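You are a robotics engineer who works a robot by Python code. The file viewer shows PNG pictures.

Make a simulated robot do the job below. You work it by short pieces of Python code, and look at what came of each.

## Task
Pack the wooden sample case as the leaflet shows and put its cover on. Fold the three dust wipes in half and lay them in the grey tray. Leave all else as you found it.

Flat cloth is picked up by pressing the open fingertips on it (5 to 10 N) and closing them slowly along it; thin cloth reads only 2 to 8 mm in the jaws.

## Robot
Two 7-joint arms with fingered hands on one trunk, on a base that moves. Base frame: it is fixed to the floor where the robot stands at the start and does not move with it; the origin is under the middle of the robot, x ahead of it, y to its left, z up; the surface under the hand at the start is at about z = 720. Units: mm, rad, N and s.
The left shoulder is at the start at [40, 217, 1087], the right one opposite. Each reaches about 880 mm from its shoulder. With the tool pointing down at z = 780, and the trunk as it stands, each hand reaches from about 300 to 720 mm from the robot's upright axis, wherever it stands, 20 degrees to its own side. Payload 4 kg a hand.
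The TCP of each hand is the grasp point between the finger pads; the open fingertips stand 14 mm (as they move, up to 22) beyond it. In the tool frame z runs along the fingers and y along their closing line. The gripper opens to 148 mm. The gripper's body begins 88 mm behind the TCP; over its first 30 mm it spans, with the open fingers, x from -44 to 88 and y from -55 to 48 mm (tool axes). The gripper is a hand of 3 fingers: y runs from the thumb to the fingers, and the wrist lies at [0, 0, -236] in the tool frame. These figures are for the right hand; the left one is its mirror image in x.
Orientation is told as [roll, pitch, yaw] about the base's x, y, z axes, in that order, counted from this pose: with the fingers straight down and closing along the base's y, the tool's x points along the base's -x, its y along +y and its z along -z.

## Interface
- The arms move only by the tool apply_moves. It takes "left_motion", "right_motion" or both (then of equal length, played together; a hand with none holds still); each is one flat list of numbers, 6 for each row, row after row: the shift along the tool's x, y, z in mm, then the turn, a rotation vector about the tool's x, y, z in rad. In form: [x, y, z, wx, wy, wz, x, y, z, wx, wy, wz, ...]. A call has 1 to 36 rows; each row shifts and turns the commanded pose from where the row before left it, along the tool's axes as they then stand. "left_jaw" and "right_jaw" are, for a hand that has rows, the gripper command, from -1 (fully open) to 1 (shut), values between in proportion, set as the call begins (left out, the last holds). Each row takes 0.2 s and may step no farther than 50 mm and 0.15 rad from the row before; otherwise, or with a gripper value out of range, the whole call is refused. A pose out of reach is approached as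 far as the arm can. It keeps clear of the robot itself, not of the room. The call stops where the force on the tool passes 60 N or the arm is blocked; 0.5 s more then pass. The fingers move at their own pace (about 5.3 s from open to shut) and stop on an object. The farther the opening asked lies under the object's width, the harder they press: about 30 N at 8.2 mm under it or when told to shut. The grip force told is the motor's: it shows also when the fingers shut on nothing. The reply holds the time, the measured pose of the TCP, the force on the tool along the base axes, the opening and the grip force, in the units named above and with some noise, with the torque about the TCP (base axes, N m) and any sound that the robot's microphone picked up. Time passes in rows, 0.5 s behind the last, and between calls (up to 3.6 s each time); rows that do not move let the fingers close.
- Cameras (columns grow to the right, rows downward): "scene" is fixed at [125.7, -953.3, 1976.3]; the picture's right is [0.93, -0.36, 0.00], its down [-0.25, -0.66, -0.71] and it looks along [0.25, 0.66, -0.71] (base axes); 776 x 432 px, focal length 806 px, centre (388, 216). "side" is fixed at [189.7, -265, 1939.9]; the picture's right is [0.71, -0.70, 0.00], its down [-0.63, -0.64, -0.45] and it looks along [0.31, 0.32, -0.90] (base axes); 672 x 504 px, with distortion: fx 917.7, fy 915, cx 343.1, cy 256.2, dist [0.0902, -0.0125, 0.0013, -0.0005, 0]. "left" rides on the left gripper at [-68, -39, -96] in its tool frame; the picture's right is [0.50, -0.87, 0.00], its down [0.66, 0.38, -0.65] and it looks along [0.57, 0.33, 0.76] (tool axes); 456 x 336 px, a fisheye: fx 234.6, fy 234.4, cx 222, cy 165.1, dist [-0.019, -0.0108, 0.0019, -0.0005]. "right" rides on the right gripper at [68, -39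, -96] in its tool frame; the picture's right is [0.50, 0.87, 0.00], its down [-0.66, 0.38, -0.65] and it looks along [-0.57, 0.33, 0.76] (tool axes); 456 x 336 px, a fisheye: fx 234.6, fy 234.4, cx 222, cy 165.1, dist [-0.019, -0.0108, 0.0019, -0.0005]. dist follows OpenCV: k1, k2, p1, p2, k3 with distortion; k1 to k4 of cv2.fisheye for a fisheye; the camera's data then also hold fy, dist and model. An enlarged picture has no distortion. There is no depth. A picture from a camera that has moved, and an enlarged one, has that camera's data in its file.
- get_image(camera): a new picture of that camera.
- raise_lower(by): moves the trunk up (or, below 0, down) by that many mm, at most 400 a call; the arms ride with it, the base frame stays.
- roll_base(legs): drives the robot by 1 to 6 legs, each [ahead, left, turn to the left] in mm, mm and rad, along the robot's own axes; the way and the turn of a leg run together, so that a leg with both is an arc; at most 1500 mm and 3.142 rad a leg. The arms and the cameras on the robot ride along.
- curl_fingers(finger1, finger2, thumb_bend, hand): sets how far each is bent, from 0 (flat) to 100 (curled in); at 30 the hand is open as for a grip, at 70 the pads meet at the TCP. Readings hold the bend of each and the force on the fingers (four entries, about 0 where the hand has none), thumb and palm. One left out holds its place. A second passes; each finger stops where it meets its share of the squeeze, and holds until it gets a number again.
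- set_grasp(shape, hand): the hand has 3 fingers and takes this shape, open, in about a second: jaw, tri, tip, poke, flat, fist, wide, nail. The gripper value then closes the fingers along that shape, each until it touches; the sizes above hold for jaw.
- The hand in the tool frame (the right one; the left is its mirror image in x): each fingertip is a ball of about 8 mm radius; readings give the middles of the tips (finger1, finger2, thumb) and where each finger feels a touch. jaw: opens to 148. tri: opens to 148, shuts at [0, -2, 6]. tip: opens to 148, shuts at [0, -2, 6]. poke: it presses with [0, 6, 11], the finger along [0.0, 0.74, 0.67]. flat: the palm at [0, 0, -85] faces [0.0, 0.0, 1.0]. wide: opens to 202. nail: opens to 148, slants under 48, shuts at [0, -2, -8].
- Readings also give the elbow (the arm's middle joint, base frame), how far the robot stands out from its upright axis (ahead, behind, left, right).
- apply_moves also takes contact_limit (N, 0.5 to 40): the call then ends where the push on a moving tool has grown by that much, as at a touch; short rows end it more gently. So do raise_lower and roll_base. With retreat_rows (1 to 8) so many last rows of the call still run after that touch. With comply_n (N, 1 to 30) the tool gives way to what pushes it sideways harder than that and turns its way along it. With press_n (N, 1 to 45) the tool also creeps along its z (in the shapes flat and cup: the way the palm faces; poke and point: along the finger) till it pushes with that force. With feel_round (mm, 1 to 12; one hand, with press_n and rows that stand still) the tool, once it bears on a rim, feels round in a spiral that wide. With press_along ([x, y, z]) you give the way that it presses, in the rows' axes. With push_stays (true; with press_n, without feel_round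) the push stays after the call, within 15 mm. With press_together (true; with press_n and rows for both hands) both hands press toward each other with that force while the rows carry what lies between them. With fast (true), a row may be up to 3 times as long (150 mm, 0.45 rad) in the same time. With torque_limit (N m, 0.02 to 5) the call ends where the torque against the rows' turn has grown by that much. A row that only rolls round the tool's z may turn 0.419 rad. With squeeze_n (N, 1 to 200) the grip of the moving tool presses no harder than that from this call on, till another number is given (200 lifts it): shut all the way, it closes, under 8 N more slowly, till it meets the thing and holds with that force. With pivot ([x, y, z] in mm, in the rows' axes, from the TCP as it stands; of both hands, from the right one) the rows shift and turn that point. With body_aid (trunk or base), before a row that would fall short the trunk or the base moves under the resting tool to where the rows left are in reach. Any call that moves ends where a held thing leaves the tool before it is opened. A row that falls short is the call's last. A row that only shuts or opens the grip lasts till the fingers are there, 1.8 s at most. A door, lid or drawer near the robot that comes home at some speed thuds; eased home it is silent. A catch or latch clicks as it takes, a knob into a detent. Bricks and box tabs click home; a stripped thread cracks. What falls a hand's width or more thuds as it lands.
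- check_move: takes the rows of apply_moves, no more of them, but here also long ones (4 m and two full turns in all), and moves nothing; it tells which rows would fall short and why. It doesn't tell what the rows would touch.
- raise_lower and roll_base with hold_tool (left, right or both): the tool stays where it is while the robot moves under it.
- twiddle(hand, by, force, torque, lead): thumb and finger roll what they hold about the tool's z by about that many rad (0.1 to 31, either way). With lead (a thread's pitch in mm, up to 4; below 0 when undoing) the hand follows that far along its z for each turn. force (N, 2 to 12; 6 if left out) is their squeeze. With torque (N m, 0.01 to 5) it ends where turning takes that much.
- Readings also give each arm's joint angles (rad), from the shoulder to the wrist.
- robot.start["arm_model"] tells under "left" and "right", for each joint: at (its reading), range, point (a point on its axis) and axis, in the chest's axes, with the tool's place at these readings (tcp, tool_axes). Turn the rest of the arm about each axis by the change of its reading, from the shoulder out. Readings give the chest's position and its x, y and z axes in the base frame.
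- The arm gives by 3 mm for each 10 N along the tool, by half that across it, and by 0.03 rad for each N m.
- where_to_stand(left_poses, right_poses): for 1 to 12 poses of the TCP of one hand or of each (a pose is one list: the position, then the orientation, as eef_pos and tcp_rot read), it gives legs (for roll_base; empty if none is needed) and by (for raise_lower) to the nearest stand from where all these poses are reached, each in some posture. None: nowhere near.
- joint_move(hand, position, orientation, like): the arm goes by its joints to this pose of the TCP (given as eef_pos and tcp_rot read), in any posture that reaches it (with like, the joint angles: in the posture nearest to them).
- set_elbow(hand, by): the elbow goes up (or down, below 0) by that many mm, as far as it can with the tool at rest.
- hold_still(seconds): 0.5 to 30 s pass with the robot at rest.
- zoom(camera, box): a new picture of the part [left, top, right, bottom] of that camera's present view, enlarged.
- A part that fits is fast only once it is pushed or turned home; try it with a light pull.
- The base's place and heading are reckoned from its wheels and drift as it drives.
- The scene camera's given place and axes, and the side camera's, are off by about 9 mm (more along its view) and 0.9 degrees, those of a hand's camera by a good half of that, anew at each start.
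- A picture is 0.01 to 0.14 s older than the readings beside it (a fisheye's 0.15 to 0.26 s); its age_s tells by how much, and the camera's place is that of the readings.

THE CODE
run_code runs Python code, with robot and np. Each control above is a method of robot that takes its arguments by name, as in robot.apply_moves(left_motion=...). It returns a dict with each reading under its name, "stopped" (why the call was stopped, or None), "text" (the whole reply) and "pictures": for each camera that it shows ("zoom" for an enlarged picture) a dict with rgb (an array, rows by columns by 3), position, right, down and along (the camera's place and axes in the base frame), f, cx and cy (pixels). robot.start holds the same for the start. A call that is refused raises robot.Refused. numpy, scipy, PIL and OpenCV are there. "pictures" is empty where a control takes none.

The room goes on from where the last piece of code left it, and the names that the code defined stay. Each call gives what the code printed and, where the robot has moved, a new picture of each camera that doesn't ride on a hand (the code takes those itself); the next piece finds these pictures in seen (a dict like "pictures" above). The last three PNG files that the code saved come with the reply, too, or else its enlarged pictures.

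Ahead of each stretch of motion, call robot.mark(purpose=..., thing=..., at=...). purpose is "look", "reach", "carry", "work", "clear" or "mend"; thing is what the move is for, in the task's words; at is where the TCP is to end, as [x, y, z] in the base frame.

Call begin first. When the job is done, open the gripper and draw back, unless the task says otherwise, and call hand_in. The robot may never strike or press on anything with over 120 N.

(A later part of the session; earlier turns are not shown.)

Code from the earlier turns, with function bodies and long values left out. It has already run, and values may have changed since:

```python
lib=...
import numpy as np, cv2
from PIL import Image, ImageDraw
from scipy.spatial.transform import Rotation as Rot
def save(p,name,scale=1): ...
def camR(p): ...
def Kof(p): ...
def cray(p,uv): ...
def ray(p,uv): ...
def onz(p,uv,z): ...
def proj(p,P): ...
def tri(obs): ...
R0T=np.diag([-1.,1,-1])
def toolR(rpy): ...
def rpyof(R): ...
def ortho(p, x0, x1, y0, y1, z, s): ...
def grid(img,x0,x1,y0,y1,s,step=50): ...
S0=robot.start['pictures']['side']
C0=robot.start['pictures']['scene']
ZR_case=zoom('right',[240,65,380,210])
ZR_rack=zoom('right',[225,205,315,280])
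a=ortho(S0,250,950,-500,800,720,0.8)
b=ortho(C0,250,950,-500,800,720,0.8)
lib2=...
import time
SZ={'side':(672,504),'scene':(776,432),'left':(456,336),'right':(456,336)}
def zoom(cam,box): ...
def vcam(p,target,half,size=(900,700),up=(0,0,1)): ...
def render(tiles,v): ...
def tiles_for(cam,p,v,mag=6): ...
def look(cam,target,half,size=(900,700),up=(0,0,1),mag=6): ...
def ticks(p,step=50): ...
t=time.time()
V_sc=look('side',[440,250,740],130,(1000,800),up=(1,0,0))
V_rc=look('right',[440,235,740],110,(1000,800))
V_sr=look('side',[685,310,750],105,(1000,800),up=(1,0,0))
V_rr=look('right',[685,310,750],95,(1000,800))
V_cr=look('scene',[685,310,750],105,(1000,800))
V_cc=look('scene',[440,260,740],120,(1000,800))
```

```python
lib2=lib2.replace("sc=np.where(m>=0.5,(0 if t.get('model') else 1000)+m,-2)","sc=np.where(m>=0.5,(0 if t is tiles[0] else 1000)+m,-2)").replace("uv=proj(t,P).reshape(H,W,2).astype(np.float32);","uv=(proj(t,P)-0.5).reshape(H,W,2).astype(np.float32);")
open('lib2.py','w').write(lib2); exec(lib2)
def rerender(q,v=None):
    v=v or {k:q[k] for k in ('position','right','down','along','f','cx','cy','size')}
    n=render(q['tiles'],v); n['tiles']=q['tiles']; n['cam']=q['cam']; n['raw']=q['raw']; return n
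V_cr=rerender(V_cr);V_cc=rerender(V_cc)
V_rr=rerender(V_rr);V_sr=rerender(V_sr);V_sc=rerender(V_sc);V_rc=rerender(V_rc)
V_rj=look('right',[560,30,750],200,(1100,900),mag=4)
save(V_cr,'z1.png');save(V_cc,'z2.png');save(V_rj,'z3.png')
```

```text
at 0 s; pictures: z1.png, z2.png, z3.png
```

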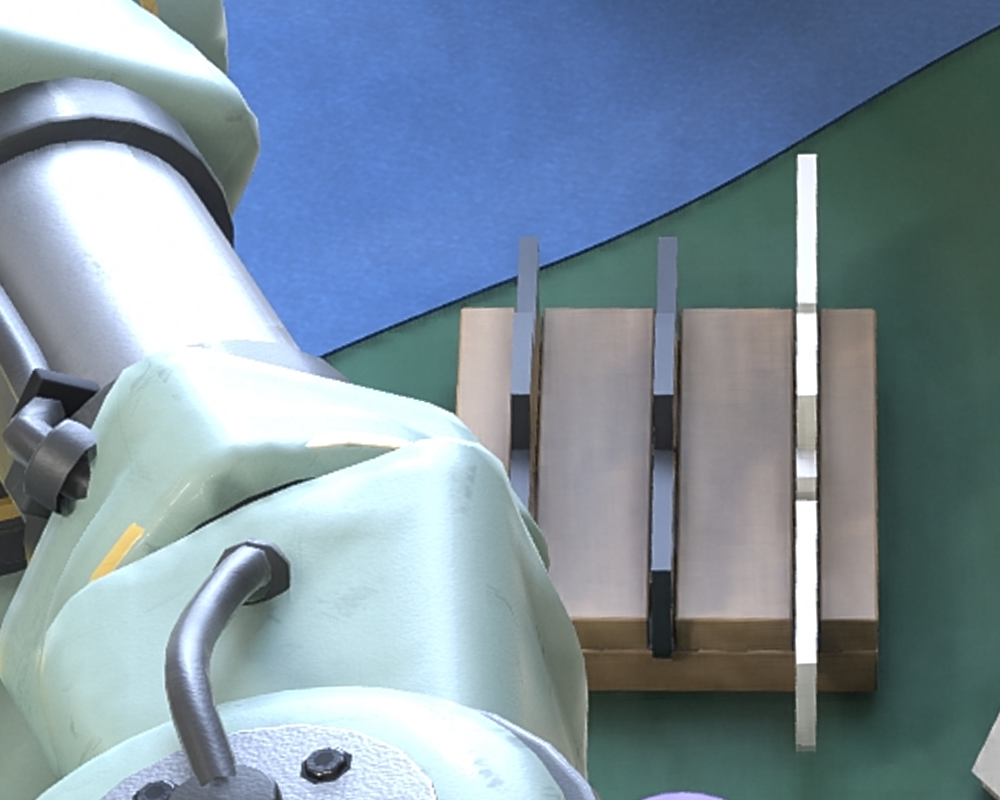

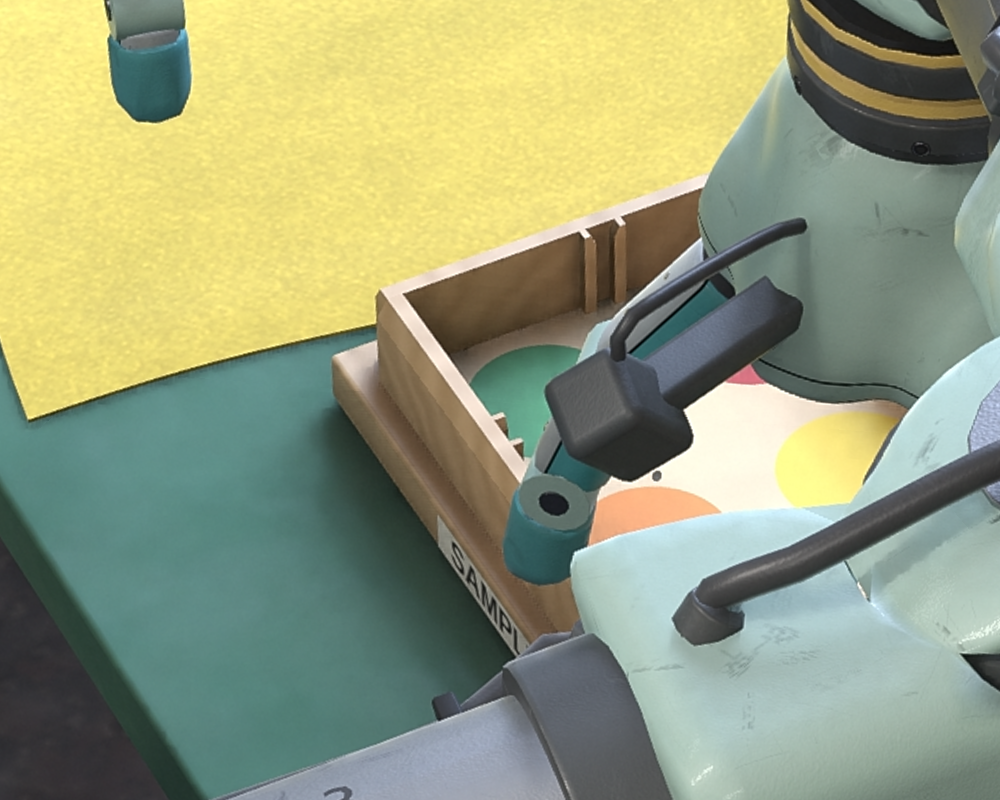

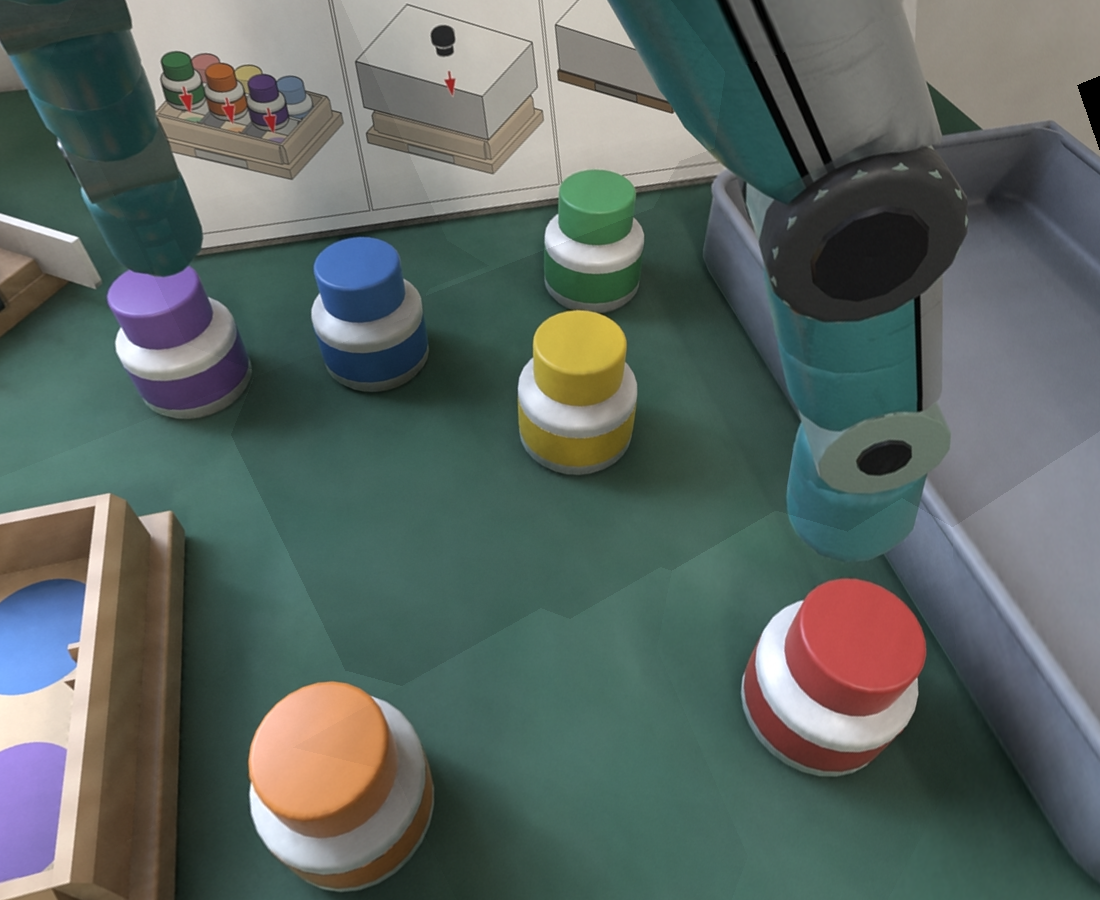

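```python
print(proj(V_cc,np.array([447,74.3,877.5])))
a=look('scene',[100,100,700],520,(1100,900),mag=2.5); save(a,'z1.png'); V_cb=a
a=look('side',[230,250,700],330,(1000,800),up=(1,0,0),mag=2.5); save(a,'z2.png'); V_sb=a
a=look('left',[250,200,600],420,(1000,800),mag=3); save(a,'z3.png'); V_lb=a
```

```text
[754.05 528.9 ]
at 0 s; pictures: z1.png, z2.png, z3.png
```

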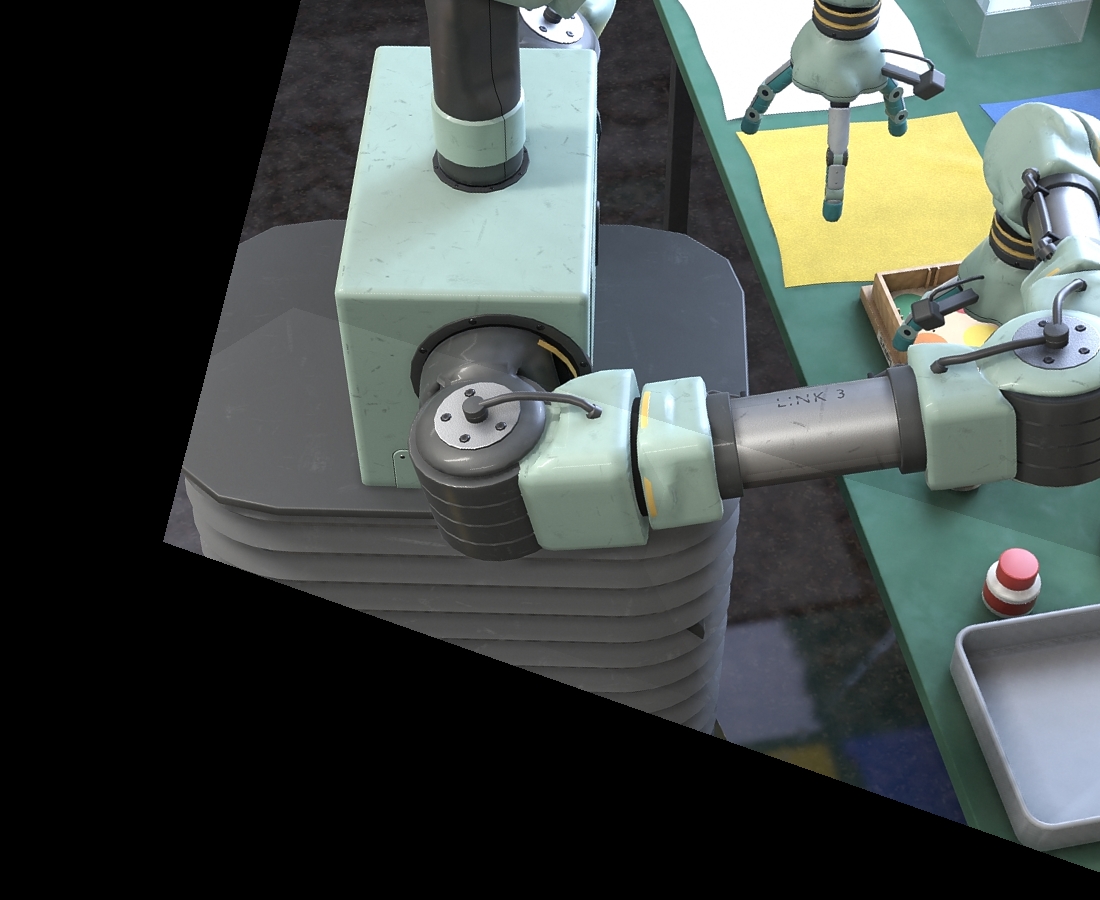

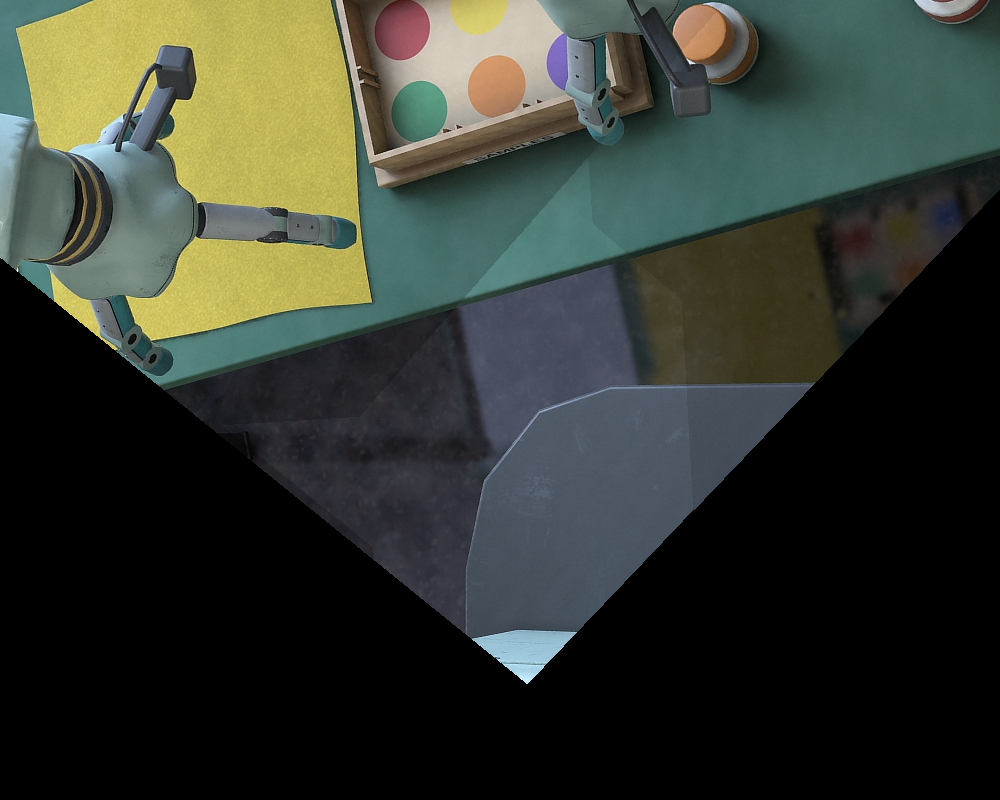

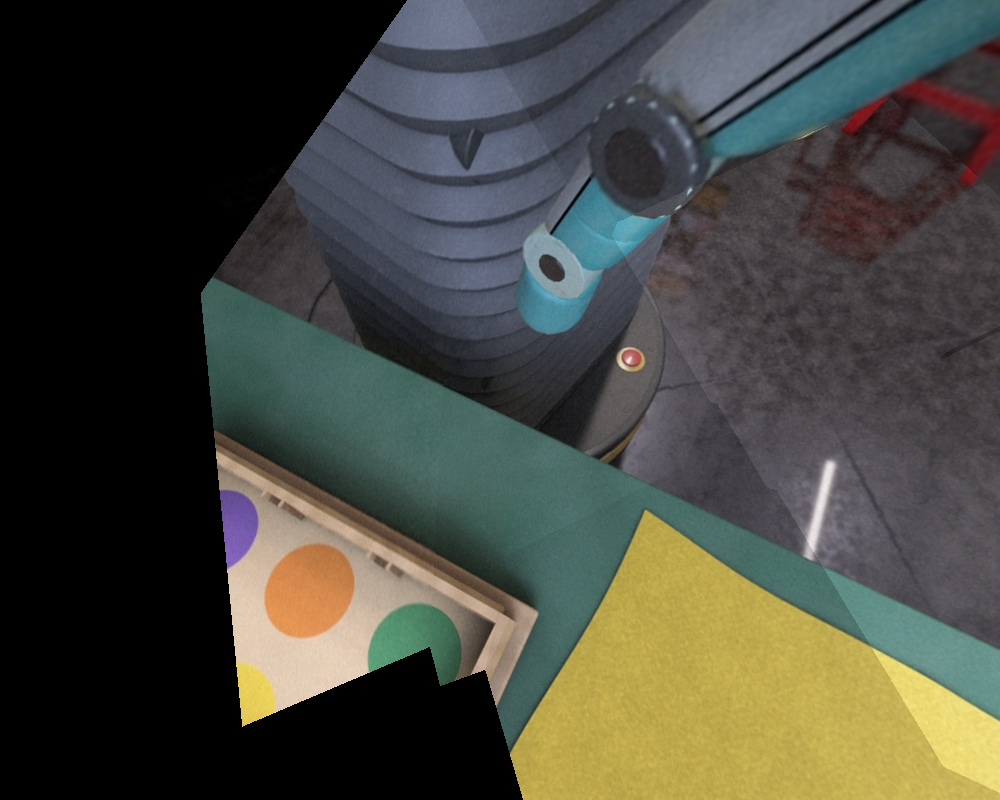

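```python
for a,b in [((636,224),(467,569)),((686,233),(484,483)),((728,260),(540,411)),((744,295),(611,386))]:
    print(tri([(V_cb,a),(V_sb,b)]))
print('edge',onz(V_sb,[(165,386),(560,268),(1000,151)],720))
print('edge scene',onz(V_cb,[(660,0),(800,370),(972,820)],720))
# dividers: corners of top faces
for n,a,b,c in [('long far end',(184,183),(434,151),(807,155)),('long near end',(821,368),(801,502),(806,662)),('long tab far',(413,238),(564,216),None),('long tab near',(517,266),(622,268),(807,395)),
   ('mid tab far',(359,370),(424,241),(665,313)),('mid tab near',(463,400),(474,294),(663,395)),('mid far',(235,342),(351,221),(667,237)),('mid near',(651,470),(567,461),(661,571)),
   ('near tab far',(304,500),(274,268),(524,313)),('near tab near',(409,533),(320,323),(520,395)),('near far',(181,471),(211,246),(528,237)),('near near',(595,605),(404,496),None)]:
    o=[(V_sr,a),(V_rr,b)]+([(V_cr,c)] if c else [])
    print(n,*tri(o),tri(o[:2])[0])
```

```text
(array([152.49, 166.9 , 934.61]), array([21.31, 21.31]))
(array([197.14, 159.75, 930.2 ]), array([19.78, 19.78]))
(array([234.03, 129.49, 926.8 ]), array([18.04, 18.04]))
(array([246.55,  90.64, 923.63]), array([17.6, 17.6]))
edge [[241.67 494.19 720.  ]
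 [313.41 199.59 720.  ]
 [372.62 -78.66 720.  ]]
edge scene [[ 214.07  774.84  720.  ]
 [ 340.11  189.05  720.  ]
 [ 444.3  -288.84  720.  ]]
long far end [769.17 390.57 739.03] [15.38 16.55 25.17] [741.04 378.97 764.03]
long near end [705.28 244.63 731.17] [16.43 13.24 19.39] [674.25 232.02 763.05]
long tab far [713.05 317.72 776.31] [0.46 0.46] [713.05 317.72 776.31]
long tab near [731.17 305.37 749.5 ] [15.46 15.32 22.44] [702.39 293.95 776.41]
mid tab far [712.76 341.13 751.18] [15.39 15.78 24.17] [685.58 329.56 776.86]
mid tab near [702.17 317.62 750.4 ] [15.16 15.99 23.53] [674.37 305.67 777.5 ]
mid far [729.17 377.53 738.99] [15.13 16.55 25.17] [701.96 365.64 764.53]
mid near [687.99 283.52 731.93] [16.   14.76 21.57] [658.04 269.58 763.56]
near tab far [684.46 353.72 751.53] [14.72 16.45 25.12] [658.81 342.34 776.64]
near tab near [673.43 329.65 751.24] [14.67 16.51 24.49] [647.08 317.61 777.92]
near far [700.45 389.69 739.66] [14.66 17.01 26.1 ] [674.8  378.18 764.44]
near near [630.72 282.06 763.85] [0.45 0.45] [630.72 282.06 763.85]
at 0 s; pictures: none, as the robot has not moved
```

```python
lib3=r'''
from scipy.optimize import least_squares
AM=robot.start['arm_model']
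def fk_chest(hand,q,pts=False):
    m=AM[hand];R=np.eye(3);t=np.zeros(3);P=[]
    for i in range(7):
        a=np.array(m['axis'][i]);a=a/np.linalg.norm(a);p=np.array(m['point'][i])
        P.append(R@p+t)
        Ri=Rot.from_rotvec(a*(q[i]-m['at'][i])).as_matrix()
        t=R@(p-Ri@p)+t;R=R@Ri
    T=R@np.array(m['tcp'])+t;A=R@np.array(m['tool_axes']).T
    return (T,A,np.array(P)) if pts else (T,A)
def ik(hand,pos,R,base=(0,0,0),cz=1086,q0=None,w=0.5):
    m=AM[hand];Rb=Rot.from_euler('z',base[2]).as_matrix();c=np.array([base[0],base[1],cz])+Rb@np.array([6,-1.5,0])
    p=Rb.T@(np.array(pos)-c);Rt=Rb.T@R;q0=np.array(m['at'] if q0 is None else q0);lo,hi=np.array(m['range']).T
    def f(q):
        T,A=fk_chest(hand,q);return np.r_[T-p,200*Rot.from_matrix(A@Rt.T).as_rotvec(),w*(q-q0)]
    s=least_squares(f,np.clip(q0,lo+.03,hi-.03),bounds=(lo+.02,hi-.02))
    T,A,P=fk_chest(hand,s.x,True)
    return s.x,np.linalg.norm(s.fun[:6]),(Rb@P.T).T+c
def Ry(deg): return toolR([0,0,np.radians(deg)])
'''
open('lib3.py','w').write(lib3); exec(lib3)
for hand,base in (('left',(55,0,0)),('left',(60,-40,0))):
  for nm,pos,ys in [('rack',(708,306,775),(65.6,-114.4)),('rack3',(653,330,775),(65.6,-114.4)),('case long',(445,250,780),(103,-77)),('case short',(440,275,780),(13,-167,193))]:
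    for y in ys:
        q,e,P=ik(hand,pos,Ry(y),base,1050); print(hand,base,nm,y,q,round(e,1),P[3])
for y in (65.6,-114.4):
    print(robot.where_to_stand(left_poses=[[708,306,775,0,0,np.radians(y)],[708,306,840,0,0,np.radians(y)],[445,250,775,0,0,np.radians(y+37)]])['text'])
```

```text
left (55, 0, 0) rack 65.6 [ 1.36  0.45 -1.12  0.77 -2.66  2.06 -0.87] 0.0 [432.31 348.18 993.21]
left (55, 0, 0) rack -114.4 [ 1.92  0.5  -2.49  1.37 -1.57  0.97 -2.98] 62.5 [ 414.32  371.55 1142.39]
left (55, 0, 0) rack3 65.6 [ 1.25  0.66 -1.06  1.18 -2.68  2.18 -0.77] 0.0 [390.37 416.95 971.3 ]
left (55, 0, 0) rack3 -114.4 [ 1.99  0.6  -2.55  1.53 -1.59  0.97 -2.98] 48.8 [ 390.62  403.81 1158.56]
left (55, 0, 0) case long 103 [ 0.92  0.86 -0.84  2.21 -2.84  2.59  0.33] 0.0 [313.38 474.68 914.36]
left (55, 0, 0) case long -77 [ 1.28  0.97 -1.33  2.21 -2.38  2.04 -2.39] 0.0 [319.04 498.46 994.09]
left (55, 0, 0) case short 13 [ 1.06  1.01 -1.05  2.21 -2.54  2.24 -1.03] 0.0 [294.9  507.28 960.25]
left (55, 0, 0) case short -167 [ 2.12  0.72 -2.55  2.43 -2.26  1.15 -2.98] 56.1 [ 353.22  440.17 1181.21]
left (55, 0, 0) case short 193 [ 2.12  0.72 -2.55  2.43 -2.26  1.15 -2.98] 56.1 [ 353.22  440.17 1181.21]
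left (60, -40, 0) rack 65.6 [ 1.36  0.51 -1.12  0.74 -2.64  2.05 -0.94] 0.0 [429.71 326.58 995.7 ]
left (60, -40, 0) rack -114.4 [ 1.94  0.55 -2.55  1.39 -1.58  0.92 -2.98] 68.1 [ 408.24  349.79 1146.61]
left (60, -40, 0) rack3 65.6 [ 1.25  0.72 -1.06  1.15 -2.66  2.16 -0.84] 0.0 [383.44 394.46 975.09]
left (60, -40, 0) rack3 -114.4 [ 2.    0.68 -2.55  1.55 -1.67  0.98 -2.98] 56.0 [ 379.66  388.94 1153.25]
left (60, -40, 0) case long 103 [ 0.83  0.95 -0.73  2.2  -2.84  2.58  0.21] 0.0 [287.53 457.5  914.59]
left (60, -40, 0) case long -77 [ 1.25  1.08 -1.29  2.2  -2.37  2.02 -2.5 ] 0.0 [290.66 482.23 997.93]
left (60, -40, 0) case short 13 [ 1.03  1.12 -1.02  2.2  -2.48  2.17 -1.1 ] 0.0 [267.02 489.98 971.6 ]
left (60, -40, 0) case short -167 [ 2.1   0.8  -2.55  2.46 -2.37  1.26 -2.98] 74.7 [ 343.24  423.51 1166.08]
left (60, -40, 0) case short 193 [ 2.1   0.8  -2.55  2.46 -2.37  1.26 -2.98] 74.7 [ 343.24  423.51 1166.08]
legs: [[75.0, 0.0, 0.0], [0.0, 0.0, -0.524]]
by: 100.0
legs: [[75.0, 0.0, 0.0], [0.0, 0.0, -0.524]]
by: 100.0
at 0 s; pictures: scene, side
```

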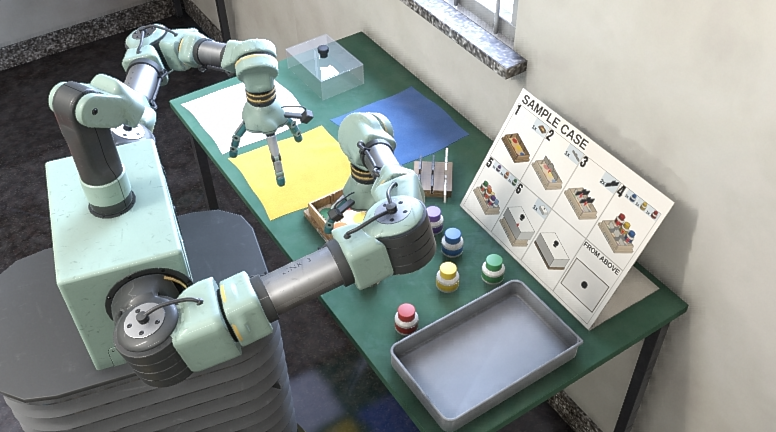

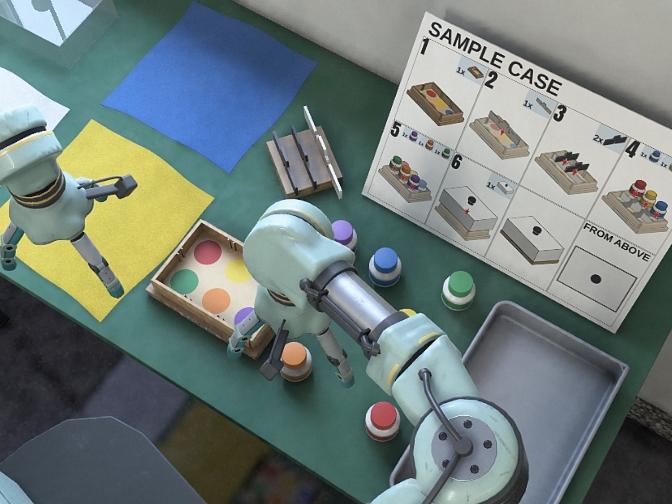

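```python
lib4=r'''
ST={}
def upd(r):
    for k,v in r.items():
        if k not in('pictures','text','arm_model'): ST[k]=v
    return r
def pose(h): return np.r_[ST[h+'_eef_pos'],ST[h+'_tcp_rot']].astype(float)
def P6(x,y,z,yaw,roll=0,pitch=0): return np.array([x,y,z,np.radians(roll),np.radians(pitch),np.radians(yaw)],float)
def dense(W,blend,v,w):
    W=[np.array(a,float) for a in W]
    def c(d): return max(np.linalg.norm(d[:3])/v,np.linalg.norm(d[3:])/w,1e-9)
    pts=[W[0]]
    for i in range(1,len(W)-1):
        a,b,d=W[i-1],W[i],W[i+1];bl=blend[i-1] if np.ndim(blend) else blend
        fa=min(.5,bl/max(np.linalg.norm((b-a)[:3]),1e-6));fd=min(.5,bl/max(np.linalg.norm((d-b)[:3]),1e-6))
        s=b+(a-b)*fa;e=b+(d-b)*fd
        for t in np.linspace(0,1,15): pts.append((1-t)**2*s+2*t*(1-t)*b+t*t*e)
    pts.append(W[-1]);pts=np.array(pts)
    L=np.r_[0,np.cumsum([c(d) for d in np.diff(pts,axis=0)])]
    return pts,L
def law(n,ease):
    w=np.ones(n)
    for i in range(min(ease,n)):
        f=(i+1)/(ease+1);w[i]=min(w[i],f);w[n-1-i]=min(w[n-1-i],f)
    return np.r_[0,np.cumsum(w)]/w.sum(),w.sum()/w.max()
def rows_of(poses):
    out=[]
    for a,b in zip(poses[:-1],poses[1:]):
        Ra,Rb=toolR(a[3:]),toolR(b[3:])
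        out+=list(Ra.T@(b[:3]-a[:3]))+list(Rot.from_matrix(Ra.T@Rb).as_rotvec())
    return [float(x) for x in out]
def plan(left=None,right=None,v=42,w=0.13,blend=40,ease=2,nmin=1,start=None):
    D={}
    for h,W in(('left',left),('right',right)):
        if W is None: continue
        W=[np.array(a,float) for a in (W if np.ndim(W)==2 else [W])];p=(start or {}).get(h,pose(h)).copy()
        p[5]+=2*np.pi*np.round((W[0][5]-p[5])/(2*np.pi))
        D[h]=dense([p]+W,blend,v,w)
    Lm=max(d[1][-1] for d in D.values());n=nmin
    while law(n,ease)[1]<Lm: n+=1
    s=law(n,ease)[0]
    return {h:np.array([np.interp(s*L[-1],L,pts[:,k]) for k in range(6)]).T for h,(pts,L) in D.items()}
def brief(r,hands=('left','right')):
    if r.get('stopped'): print('STOPPED:',r['stopped'])
    for h in hands:
        p=pose(h);print(h,'t=%.1f'%ST['time'],p[:3],np.degrees(p[3:]),'F',np.array(ST[h+'_ft_force']),'M',np.array(ST[h+'_moment']),'open',ST[h+'_opening'],'grip',ST[h+'_grasp_force'],'q',np.array(ST[h+'_joint angles']))
    for l in r['text'].split('\n'):
        k=l.split(':')[0]
        if k not in r and l.strip(): print('  |',l)
        elif 'sound' in k or 'heard' in k: print('  |',l)
def play(PP,hold=0,quiet=False,**kw):
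    a={h+'_motion':rows_of(P)+[0.]*6*hold for h,P in PP.items()}
    r=upd(robot.apply_moves(**a,**kw))
    if not quiet: brief(r,tuple(PP))
    return r
def go(left=None,right=None,v=42,w=0.13,blend=40,ease=2,nmin=1,hold=0,quiet=False,**kw):
    return play(plan(left,right,v,w,blend,ease,nmin),hold,quiet,**kw)
def chk(left=None,right=None,**k):
    PP=plan(left,right,**k);print(len(next(iter(PP.values())))-1,'rows',robot.check_move(**{h+'_motion':rows_of(P) for h,P in PP.items()})['text'])
def jaw(mm): return float(np.clip(1-2*mm/148,-1,1))
def mark(p,t,at): robot.mark(purpose=p,thing=t,at=[float(x) for x in at[:3]])
'''
open('lib4.py','w').write(lib4); exec(lib4); upd(robot.start)
V_sj0=look('side',[580,40,750],200,(1100,900),up=(1,0,0),mag=4)
mark('reach','long divider',[388,328,880])
r=upd(robot.roll_base(legs=[[65,-35,0]])); print(r['text'])
```

```text
time: 1.9
left_eef_pos: [387.3, 328.6, 879.6]
left_tcp_rot: [-0.002, 0.002, 0.0]
left_ft_force: [-0.2, -0.1, 0.2]
left_moment: [0.01, -0.04, 0.02]
left_opening: 148.0
left_grasp_force: 0.1
left_shape: jaw
left_bend: [30.0, 30.0, 30.0]
left_finger forces: [0.0, 0.0, 0.0, 0.1, 0.0, 0.0]
left_fingertips: [[-70.9, 41.4, 6.6], [70.9, 40.8, 6.8], [0.0, -81.4, 5.5]]
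left_joint angles: [1.143, 1.354, -0.956, 2.34, -2.286, 2.217, -1.391]
left_elbow: [205.0, 533.0, 1060.0]
right_eef_pos: [510.8, 39.6, 877.7]
right_tcp_rot: [-0.004, 0.0, 0.0]
right_ft_force: [0.5, -0.2, -0.3]
right_moment: [0.04, 0.1, 0.01]
right_opening: 148.0
right_grasp_force: 0.1
right_shape: jaw
right_bend: [30.0, 30.0, 30.0]
right_finger forces: [0.0, 0.0, 0.0, 0.1, 0.0, 0.1]
right_fingertips: [[70.4, 41.0, 5.8], [-71.5, 41.4, 5.7], [0.3, -83.0, 5.6]]
right_joint angles: [1.758, 0.04, -1.721, 1.592, 2.276, -1.714, 0.478]
right_elbow: [465.0, -236.0, 1150.0]
trunk travel left (down, up): [-257.0, 249.0]
robot x, y, heading: [64.2, -35.5, 0.001]
stands out: [530.0, 280.0, 640.0, 280.0]
chest position: [67.8, -32.3, 1085.9]
chest axes: [[1.0, -0.0007, -0.0034], [0.0007, 1.0, -0.0024], [0.0034, 0.0024, 1.0]]
at 2 s; pictures: scene, side, 103_zoom.png, 104_zoom.png, 105_zoom.png
```

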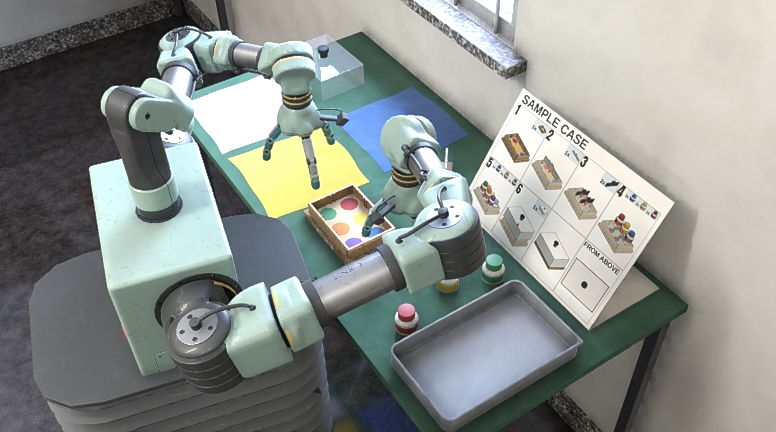

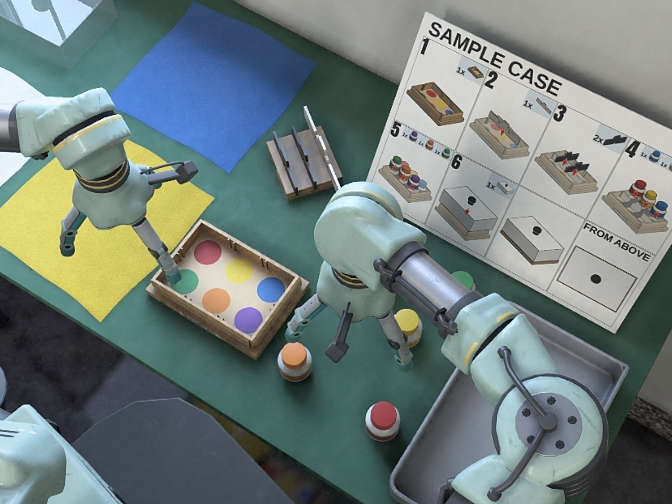

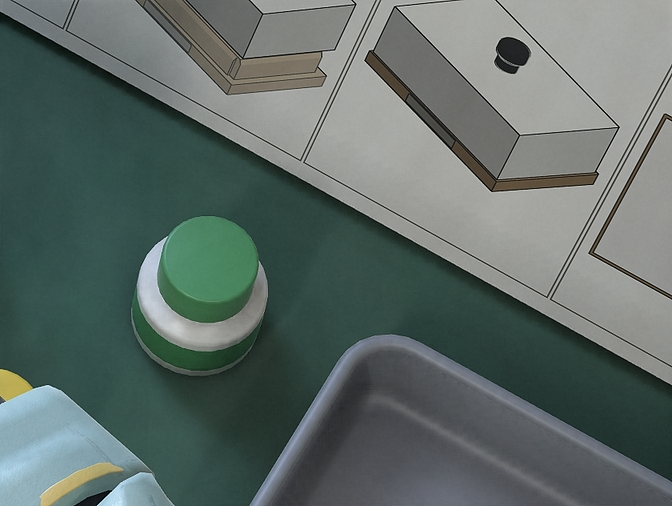

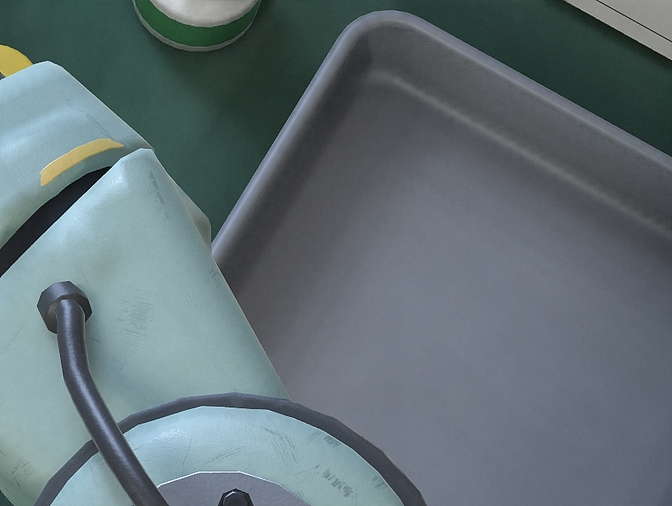

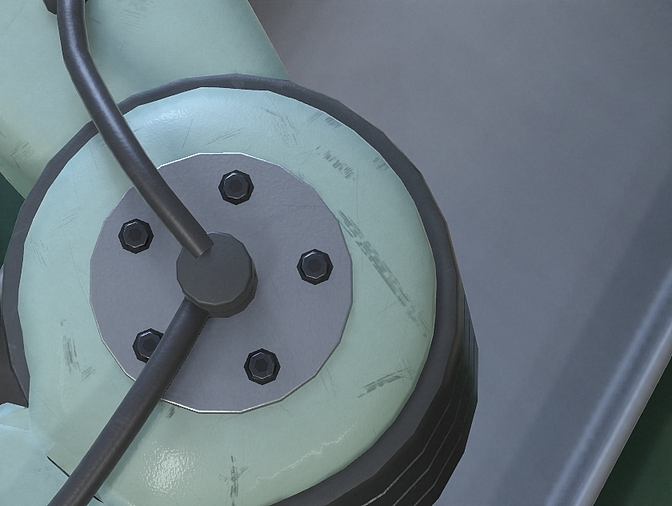

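```python
_look=look
def look(cam,*a,**k):
    q=_look(cam,*a,**k)
    if cam in('left','right'): q['tool']=pose(cam)
    q['base']=np.array(ST['robot x, y, heading']); q['t']=ST['time']
    return q
V_sc=look('side',[445,255,740],120,(1000,800),up=(1,0,0))
V_l1=look('left',[435,270,740],130,(1000,800),up=(1,0,0))
V_cc=look('scene',[440,275,740],120,(1000,800))
V_r1=look('right',[445,250,740],110,(1000,800))
V_r1j=look('right',[580,20,750],200,(1100,900),mag=4,up=(1,0,0))
save(V_sc,'z1.png');save(V_l1,'z2.png');save(V_cc,'z3.png')
```

```text
at 2 s; pictures: z1.png, z2.png, z3.png
```

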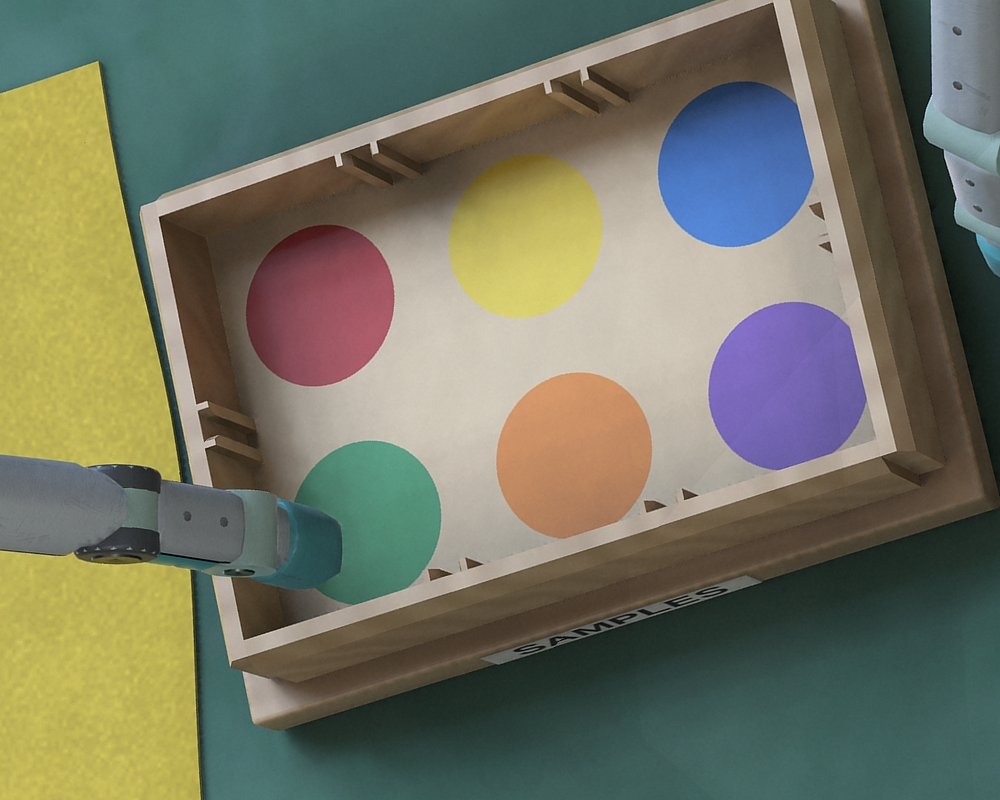

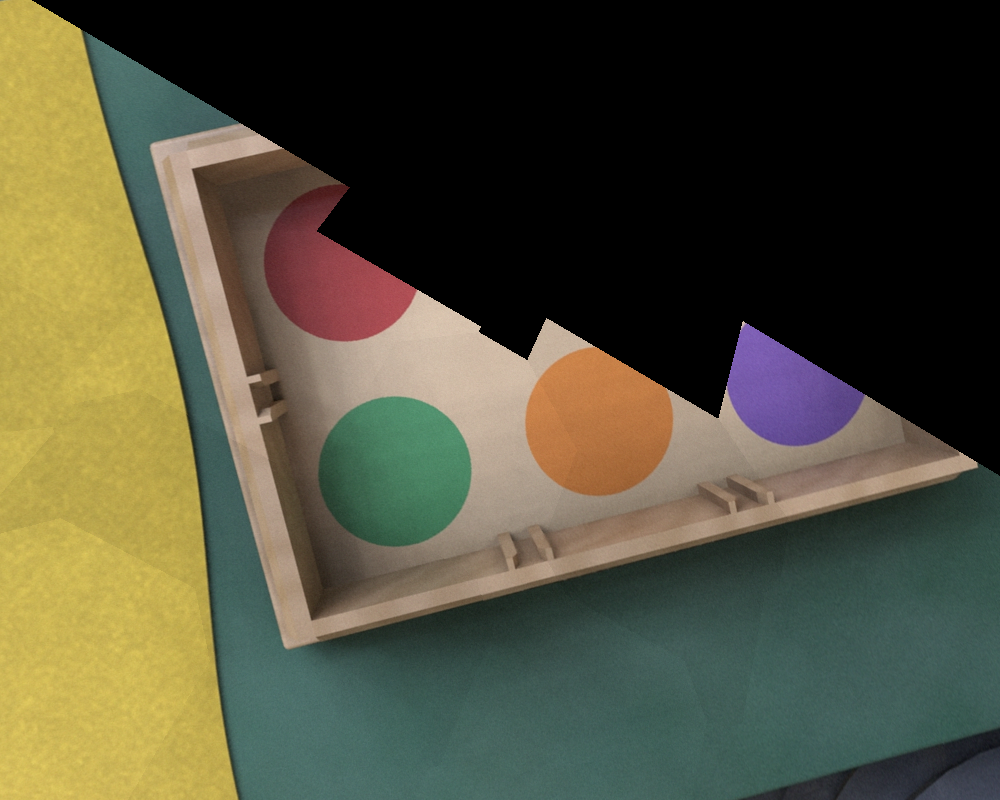

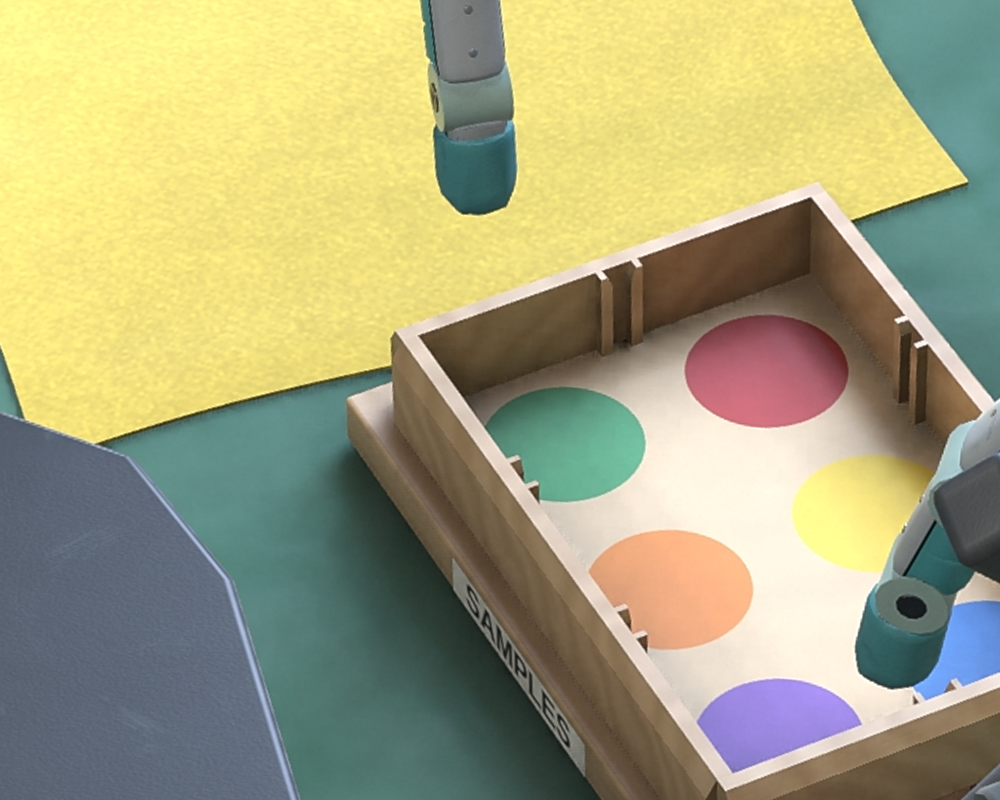

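```python
Lw=[P6(600,312,875,58)]; Rw=[P6(500,-250,900,0)]
chk(left=Lw,right=Rw)
mark('reach','long divider',Lw[-1])
r=go(left=Lw,right=Rw,v=38,hold=1,left_jaw=jaw(24))
print(ST['left_fingertips'],ST['left_bend'])
V_l2c=look('left',[445,250,740],125,(1000,800),up=(0,0,1))
V_l2r=look('left',[660,315,750],110,(1000,800),up=(1,0,0))
save(V_l2c,'z1.png');save(V_l2r,'z2.png');save(V_l2c['tiles'][0],'z3.png',2)
```

```text
10 rows every row is in reach
left fingertips at the last pose, as now bent (base frame): [[602.0, 393.0, 870.0], [527.0, 272.0, 870.0], [669.0, 267.0, 870.0]]
right fingertips at the last pose, as now bent (base frame): [[428.0, -210.0, 894.0], [570.0, -210.0, 895.0], [499.0, -333.0, 894.0]]
left t=5.5 [599.  311.3 876.7] [ 0.17  0.11 58.1 ] F [ 0.  -0.2 -0.2] M [ 0.03 -0.01  0.01] open 23.2 grip 0.1 q [ 1.4   0.88 -1.2   1.54 -2.51  2.27 -0.75]
right t=5.5 [ 498.7 -251.1  900.7] [0. 0. 0.] F [ 0.3  0.  -0.2] M [0.01 0.07 0.  ] open 148.0 grip 0.0 q [ 1.83  0.82 -1.75  2.05  2.3  -1.82  0.2 ]
[[-17.3, 10.0, 5.7], [17.2, 10.2, 6.8], [-0.6, -20.1, 6.7]] [64.0, 64.0, 64.0]
at 6 s; pictures: scene, side, z1.png, z2.png, z3.png
```

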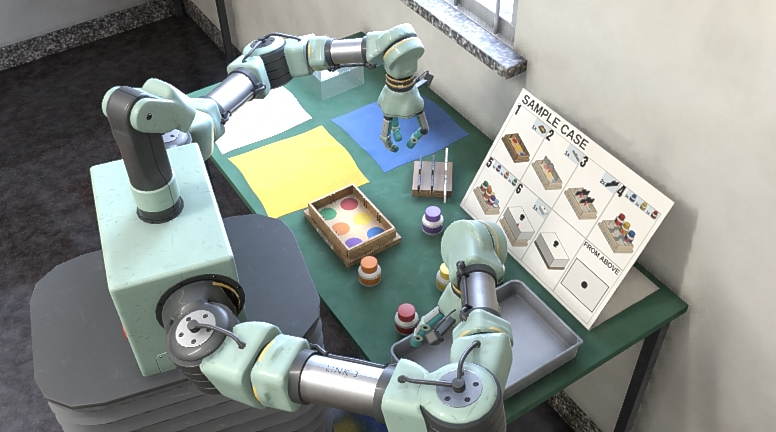

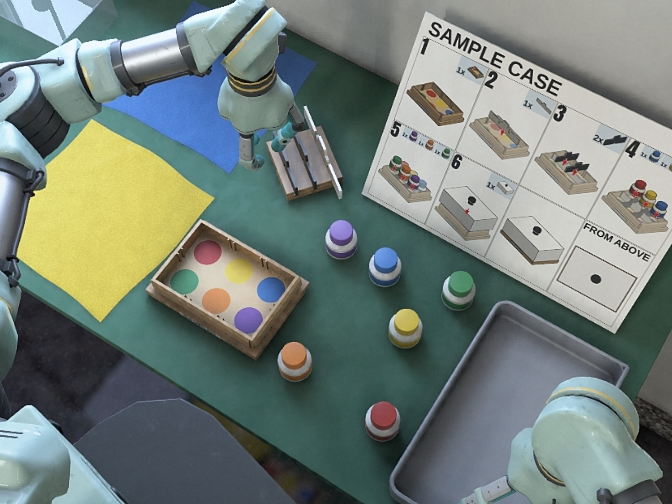

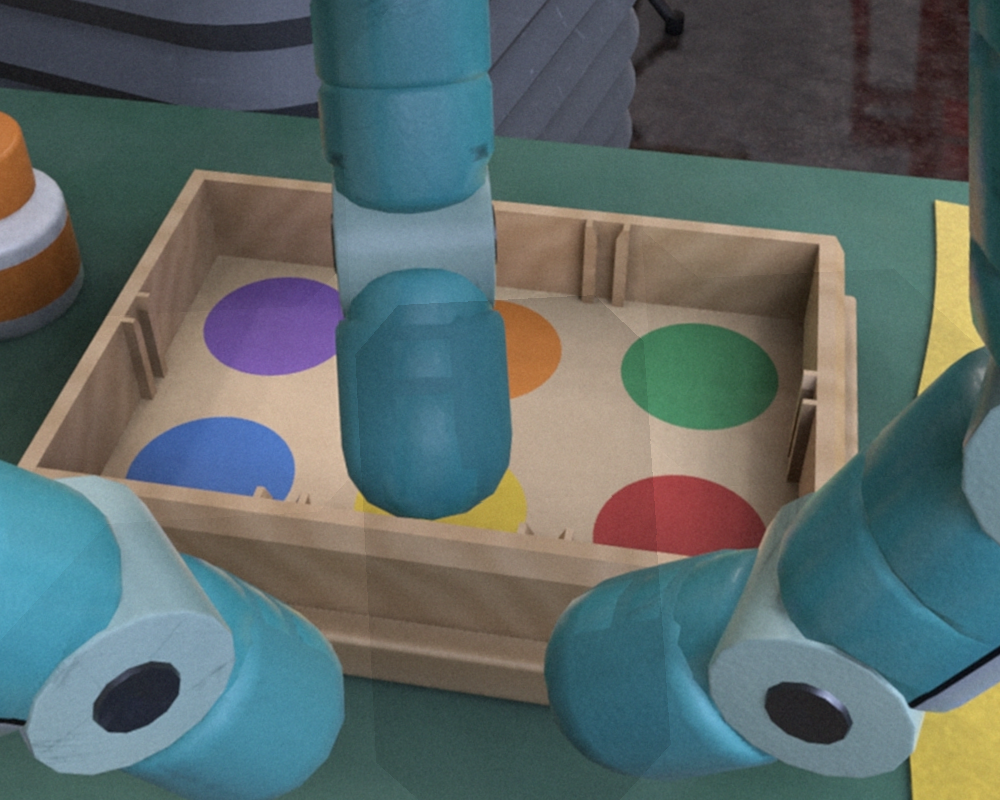

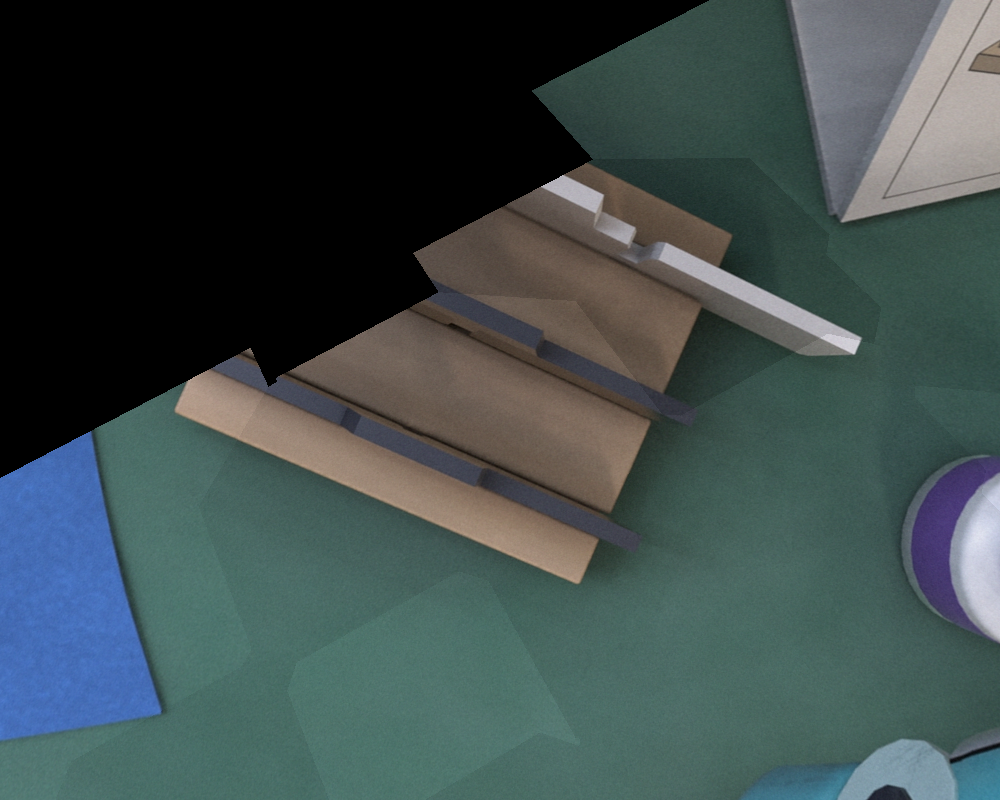

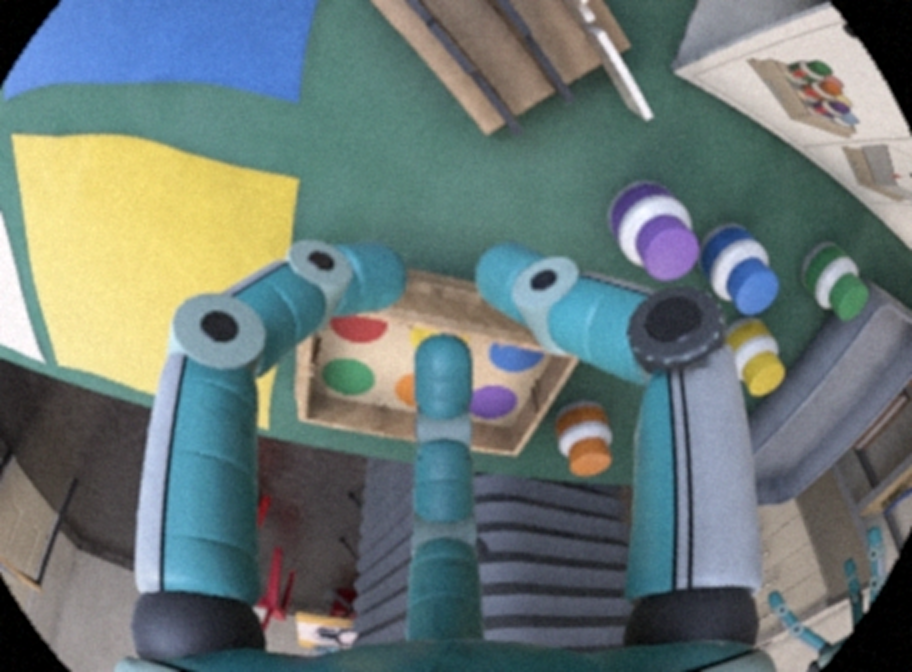

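```python
V_sj=look('side',[580,40,750],190,(1100,900),up=(1,0,0),mag=5)
V_cj=look('scene',[580,40,750],190,(1100,900),mag=5)
V_sc=look('side',[445,250,740],125,(1000,800),up=(1,0,0))
V_cc=look('scene',[450,235,740],125,(1000,800))
V_l2j=look('left',[620,70,750],150,(1000,800),up=(0,0,1))
V_sh2=look('side',[600,330,900],110,(1000,800),up=(1,0,0))
V_ch2=look('scene',[610,290,900],110,(1000,800))
T2=dict(ST)
def tcp_for(h,p_world,R,p_tool): return np.array(p_world)-R@np.array(p_tool,float)
pg=tcp_for('left',[707.7,305.8,815],Ry(65.6),[0,-3.3,0]); print(pg)
Lw=[P6(pg[0]-30,pg[1],860,64),P6(*pg,65.6)]
chk(left=Lw)
mark('reach','long divider',Lw[-1])
r=go(left=Lw,v=30,hold=1)
V_l3r=look('left',[690,305,760],100,(1000,800),up=(0,0,1))
V_l3c=look('left',[445,250,740],125,(1000,800),up=(0,0,1))
save(V_l3r,'z1.png');save(V_l3c,'z2.png');save(V_sc,'z3.png')
```

```text
[704.69 307.16 815.  ]
6 rows every row is in reach
left fingertips at the last pose, as now bent (base frame): [[703.0, 326.0, 809.0], [689.0, 295.0, 809.0], [723.0, 298.0, 809.0]]
left t=7.4 [705.  306.6 815.4] [ 0.11 -0.11 65.2 ] F [-0.6  0.1  0.4] M [-0.02 -0.12  0.02] open 23.2 grip 0.0 q [ 1.4   0.56 -1.25  0.87 -2.5   2.02 -0.83]
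at 7 s; pictures: scene, side, z1.png, z2.png, z3.png
```

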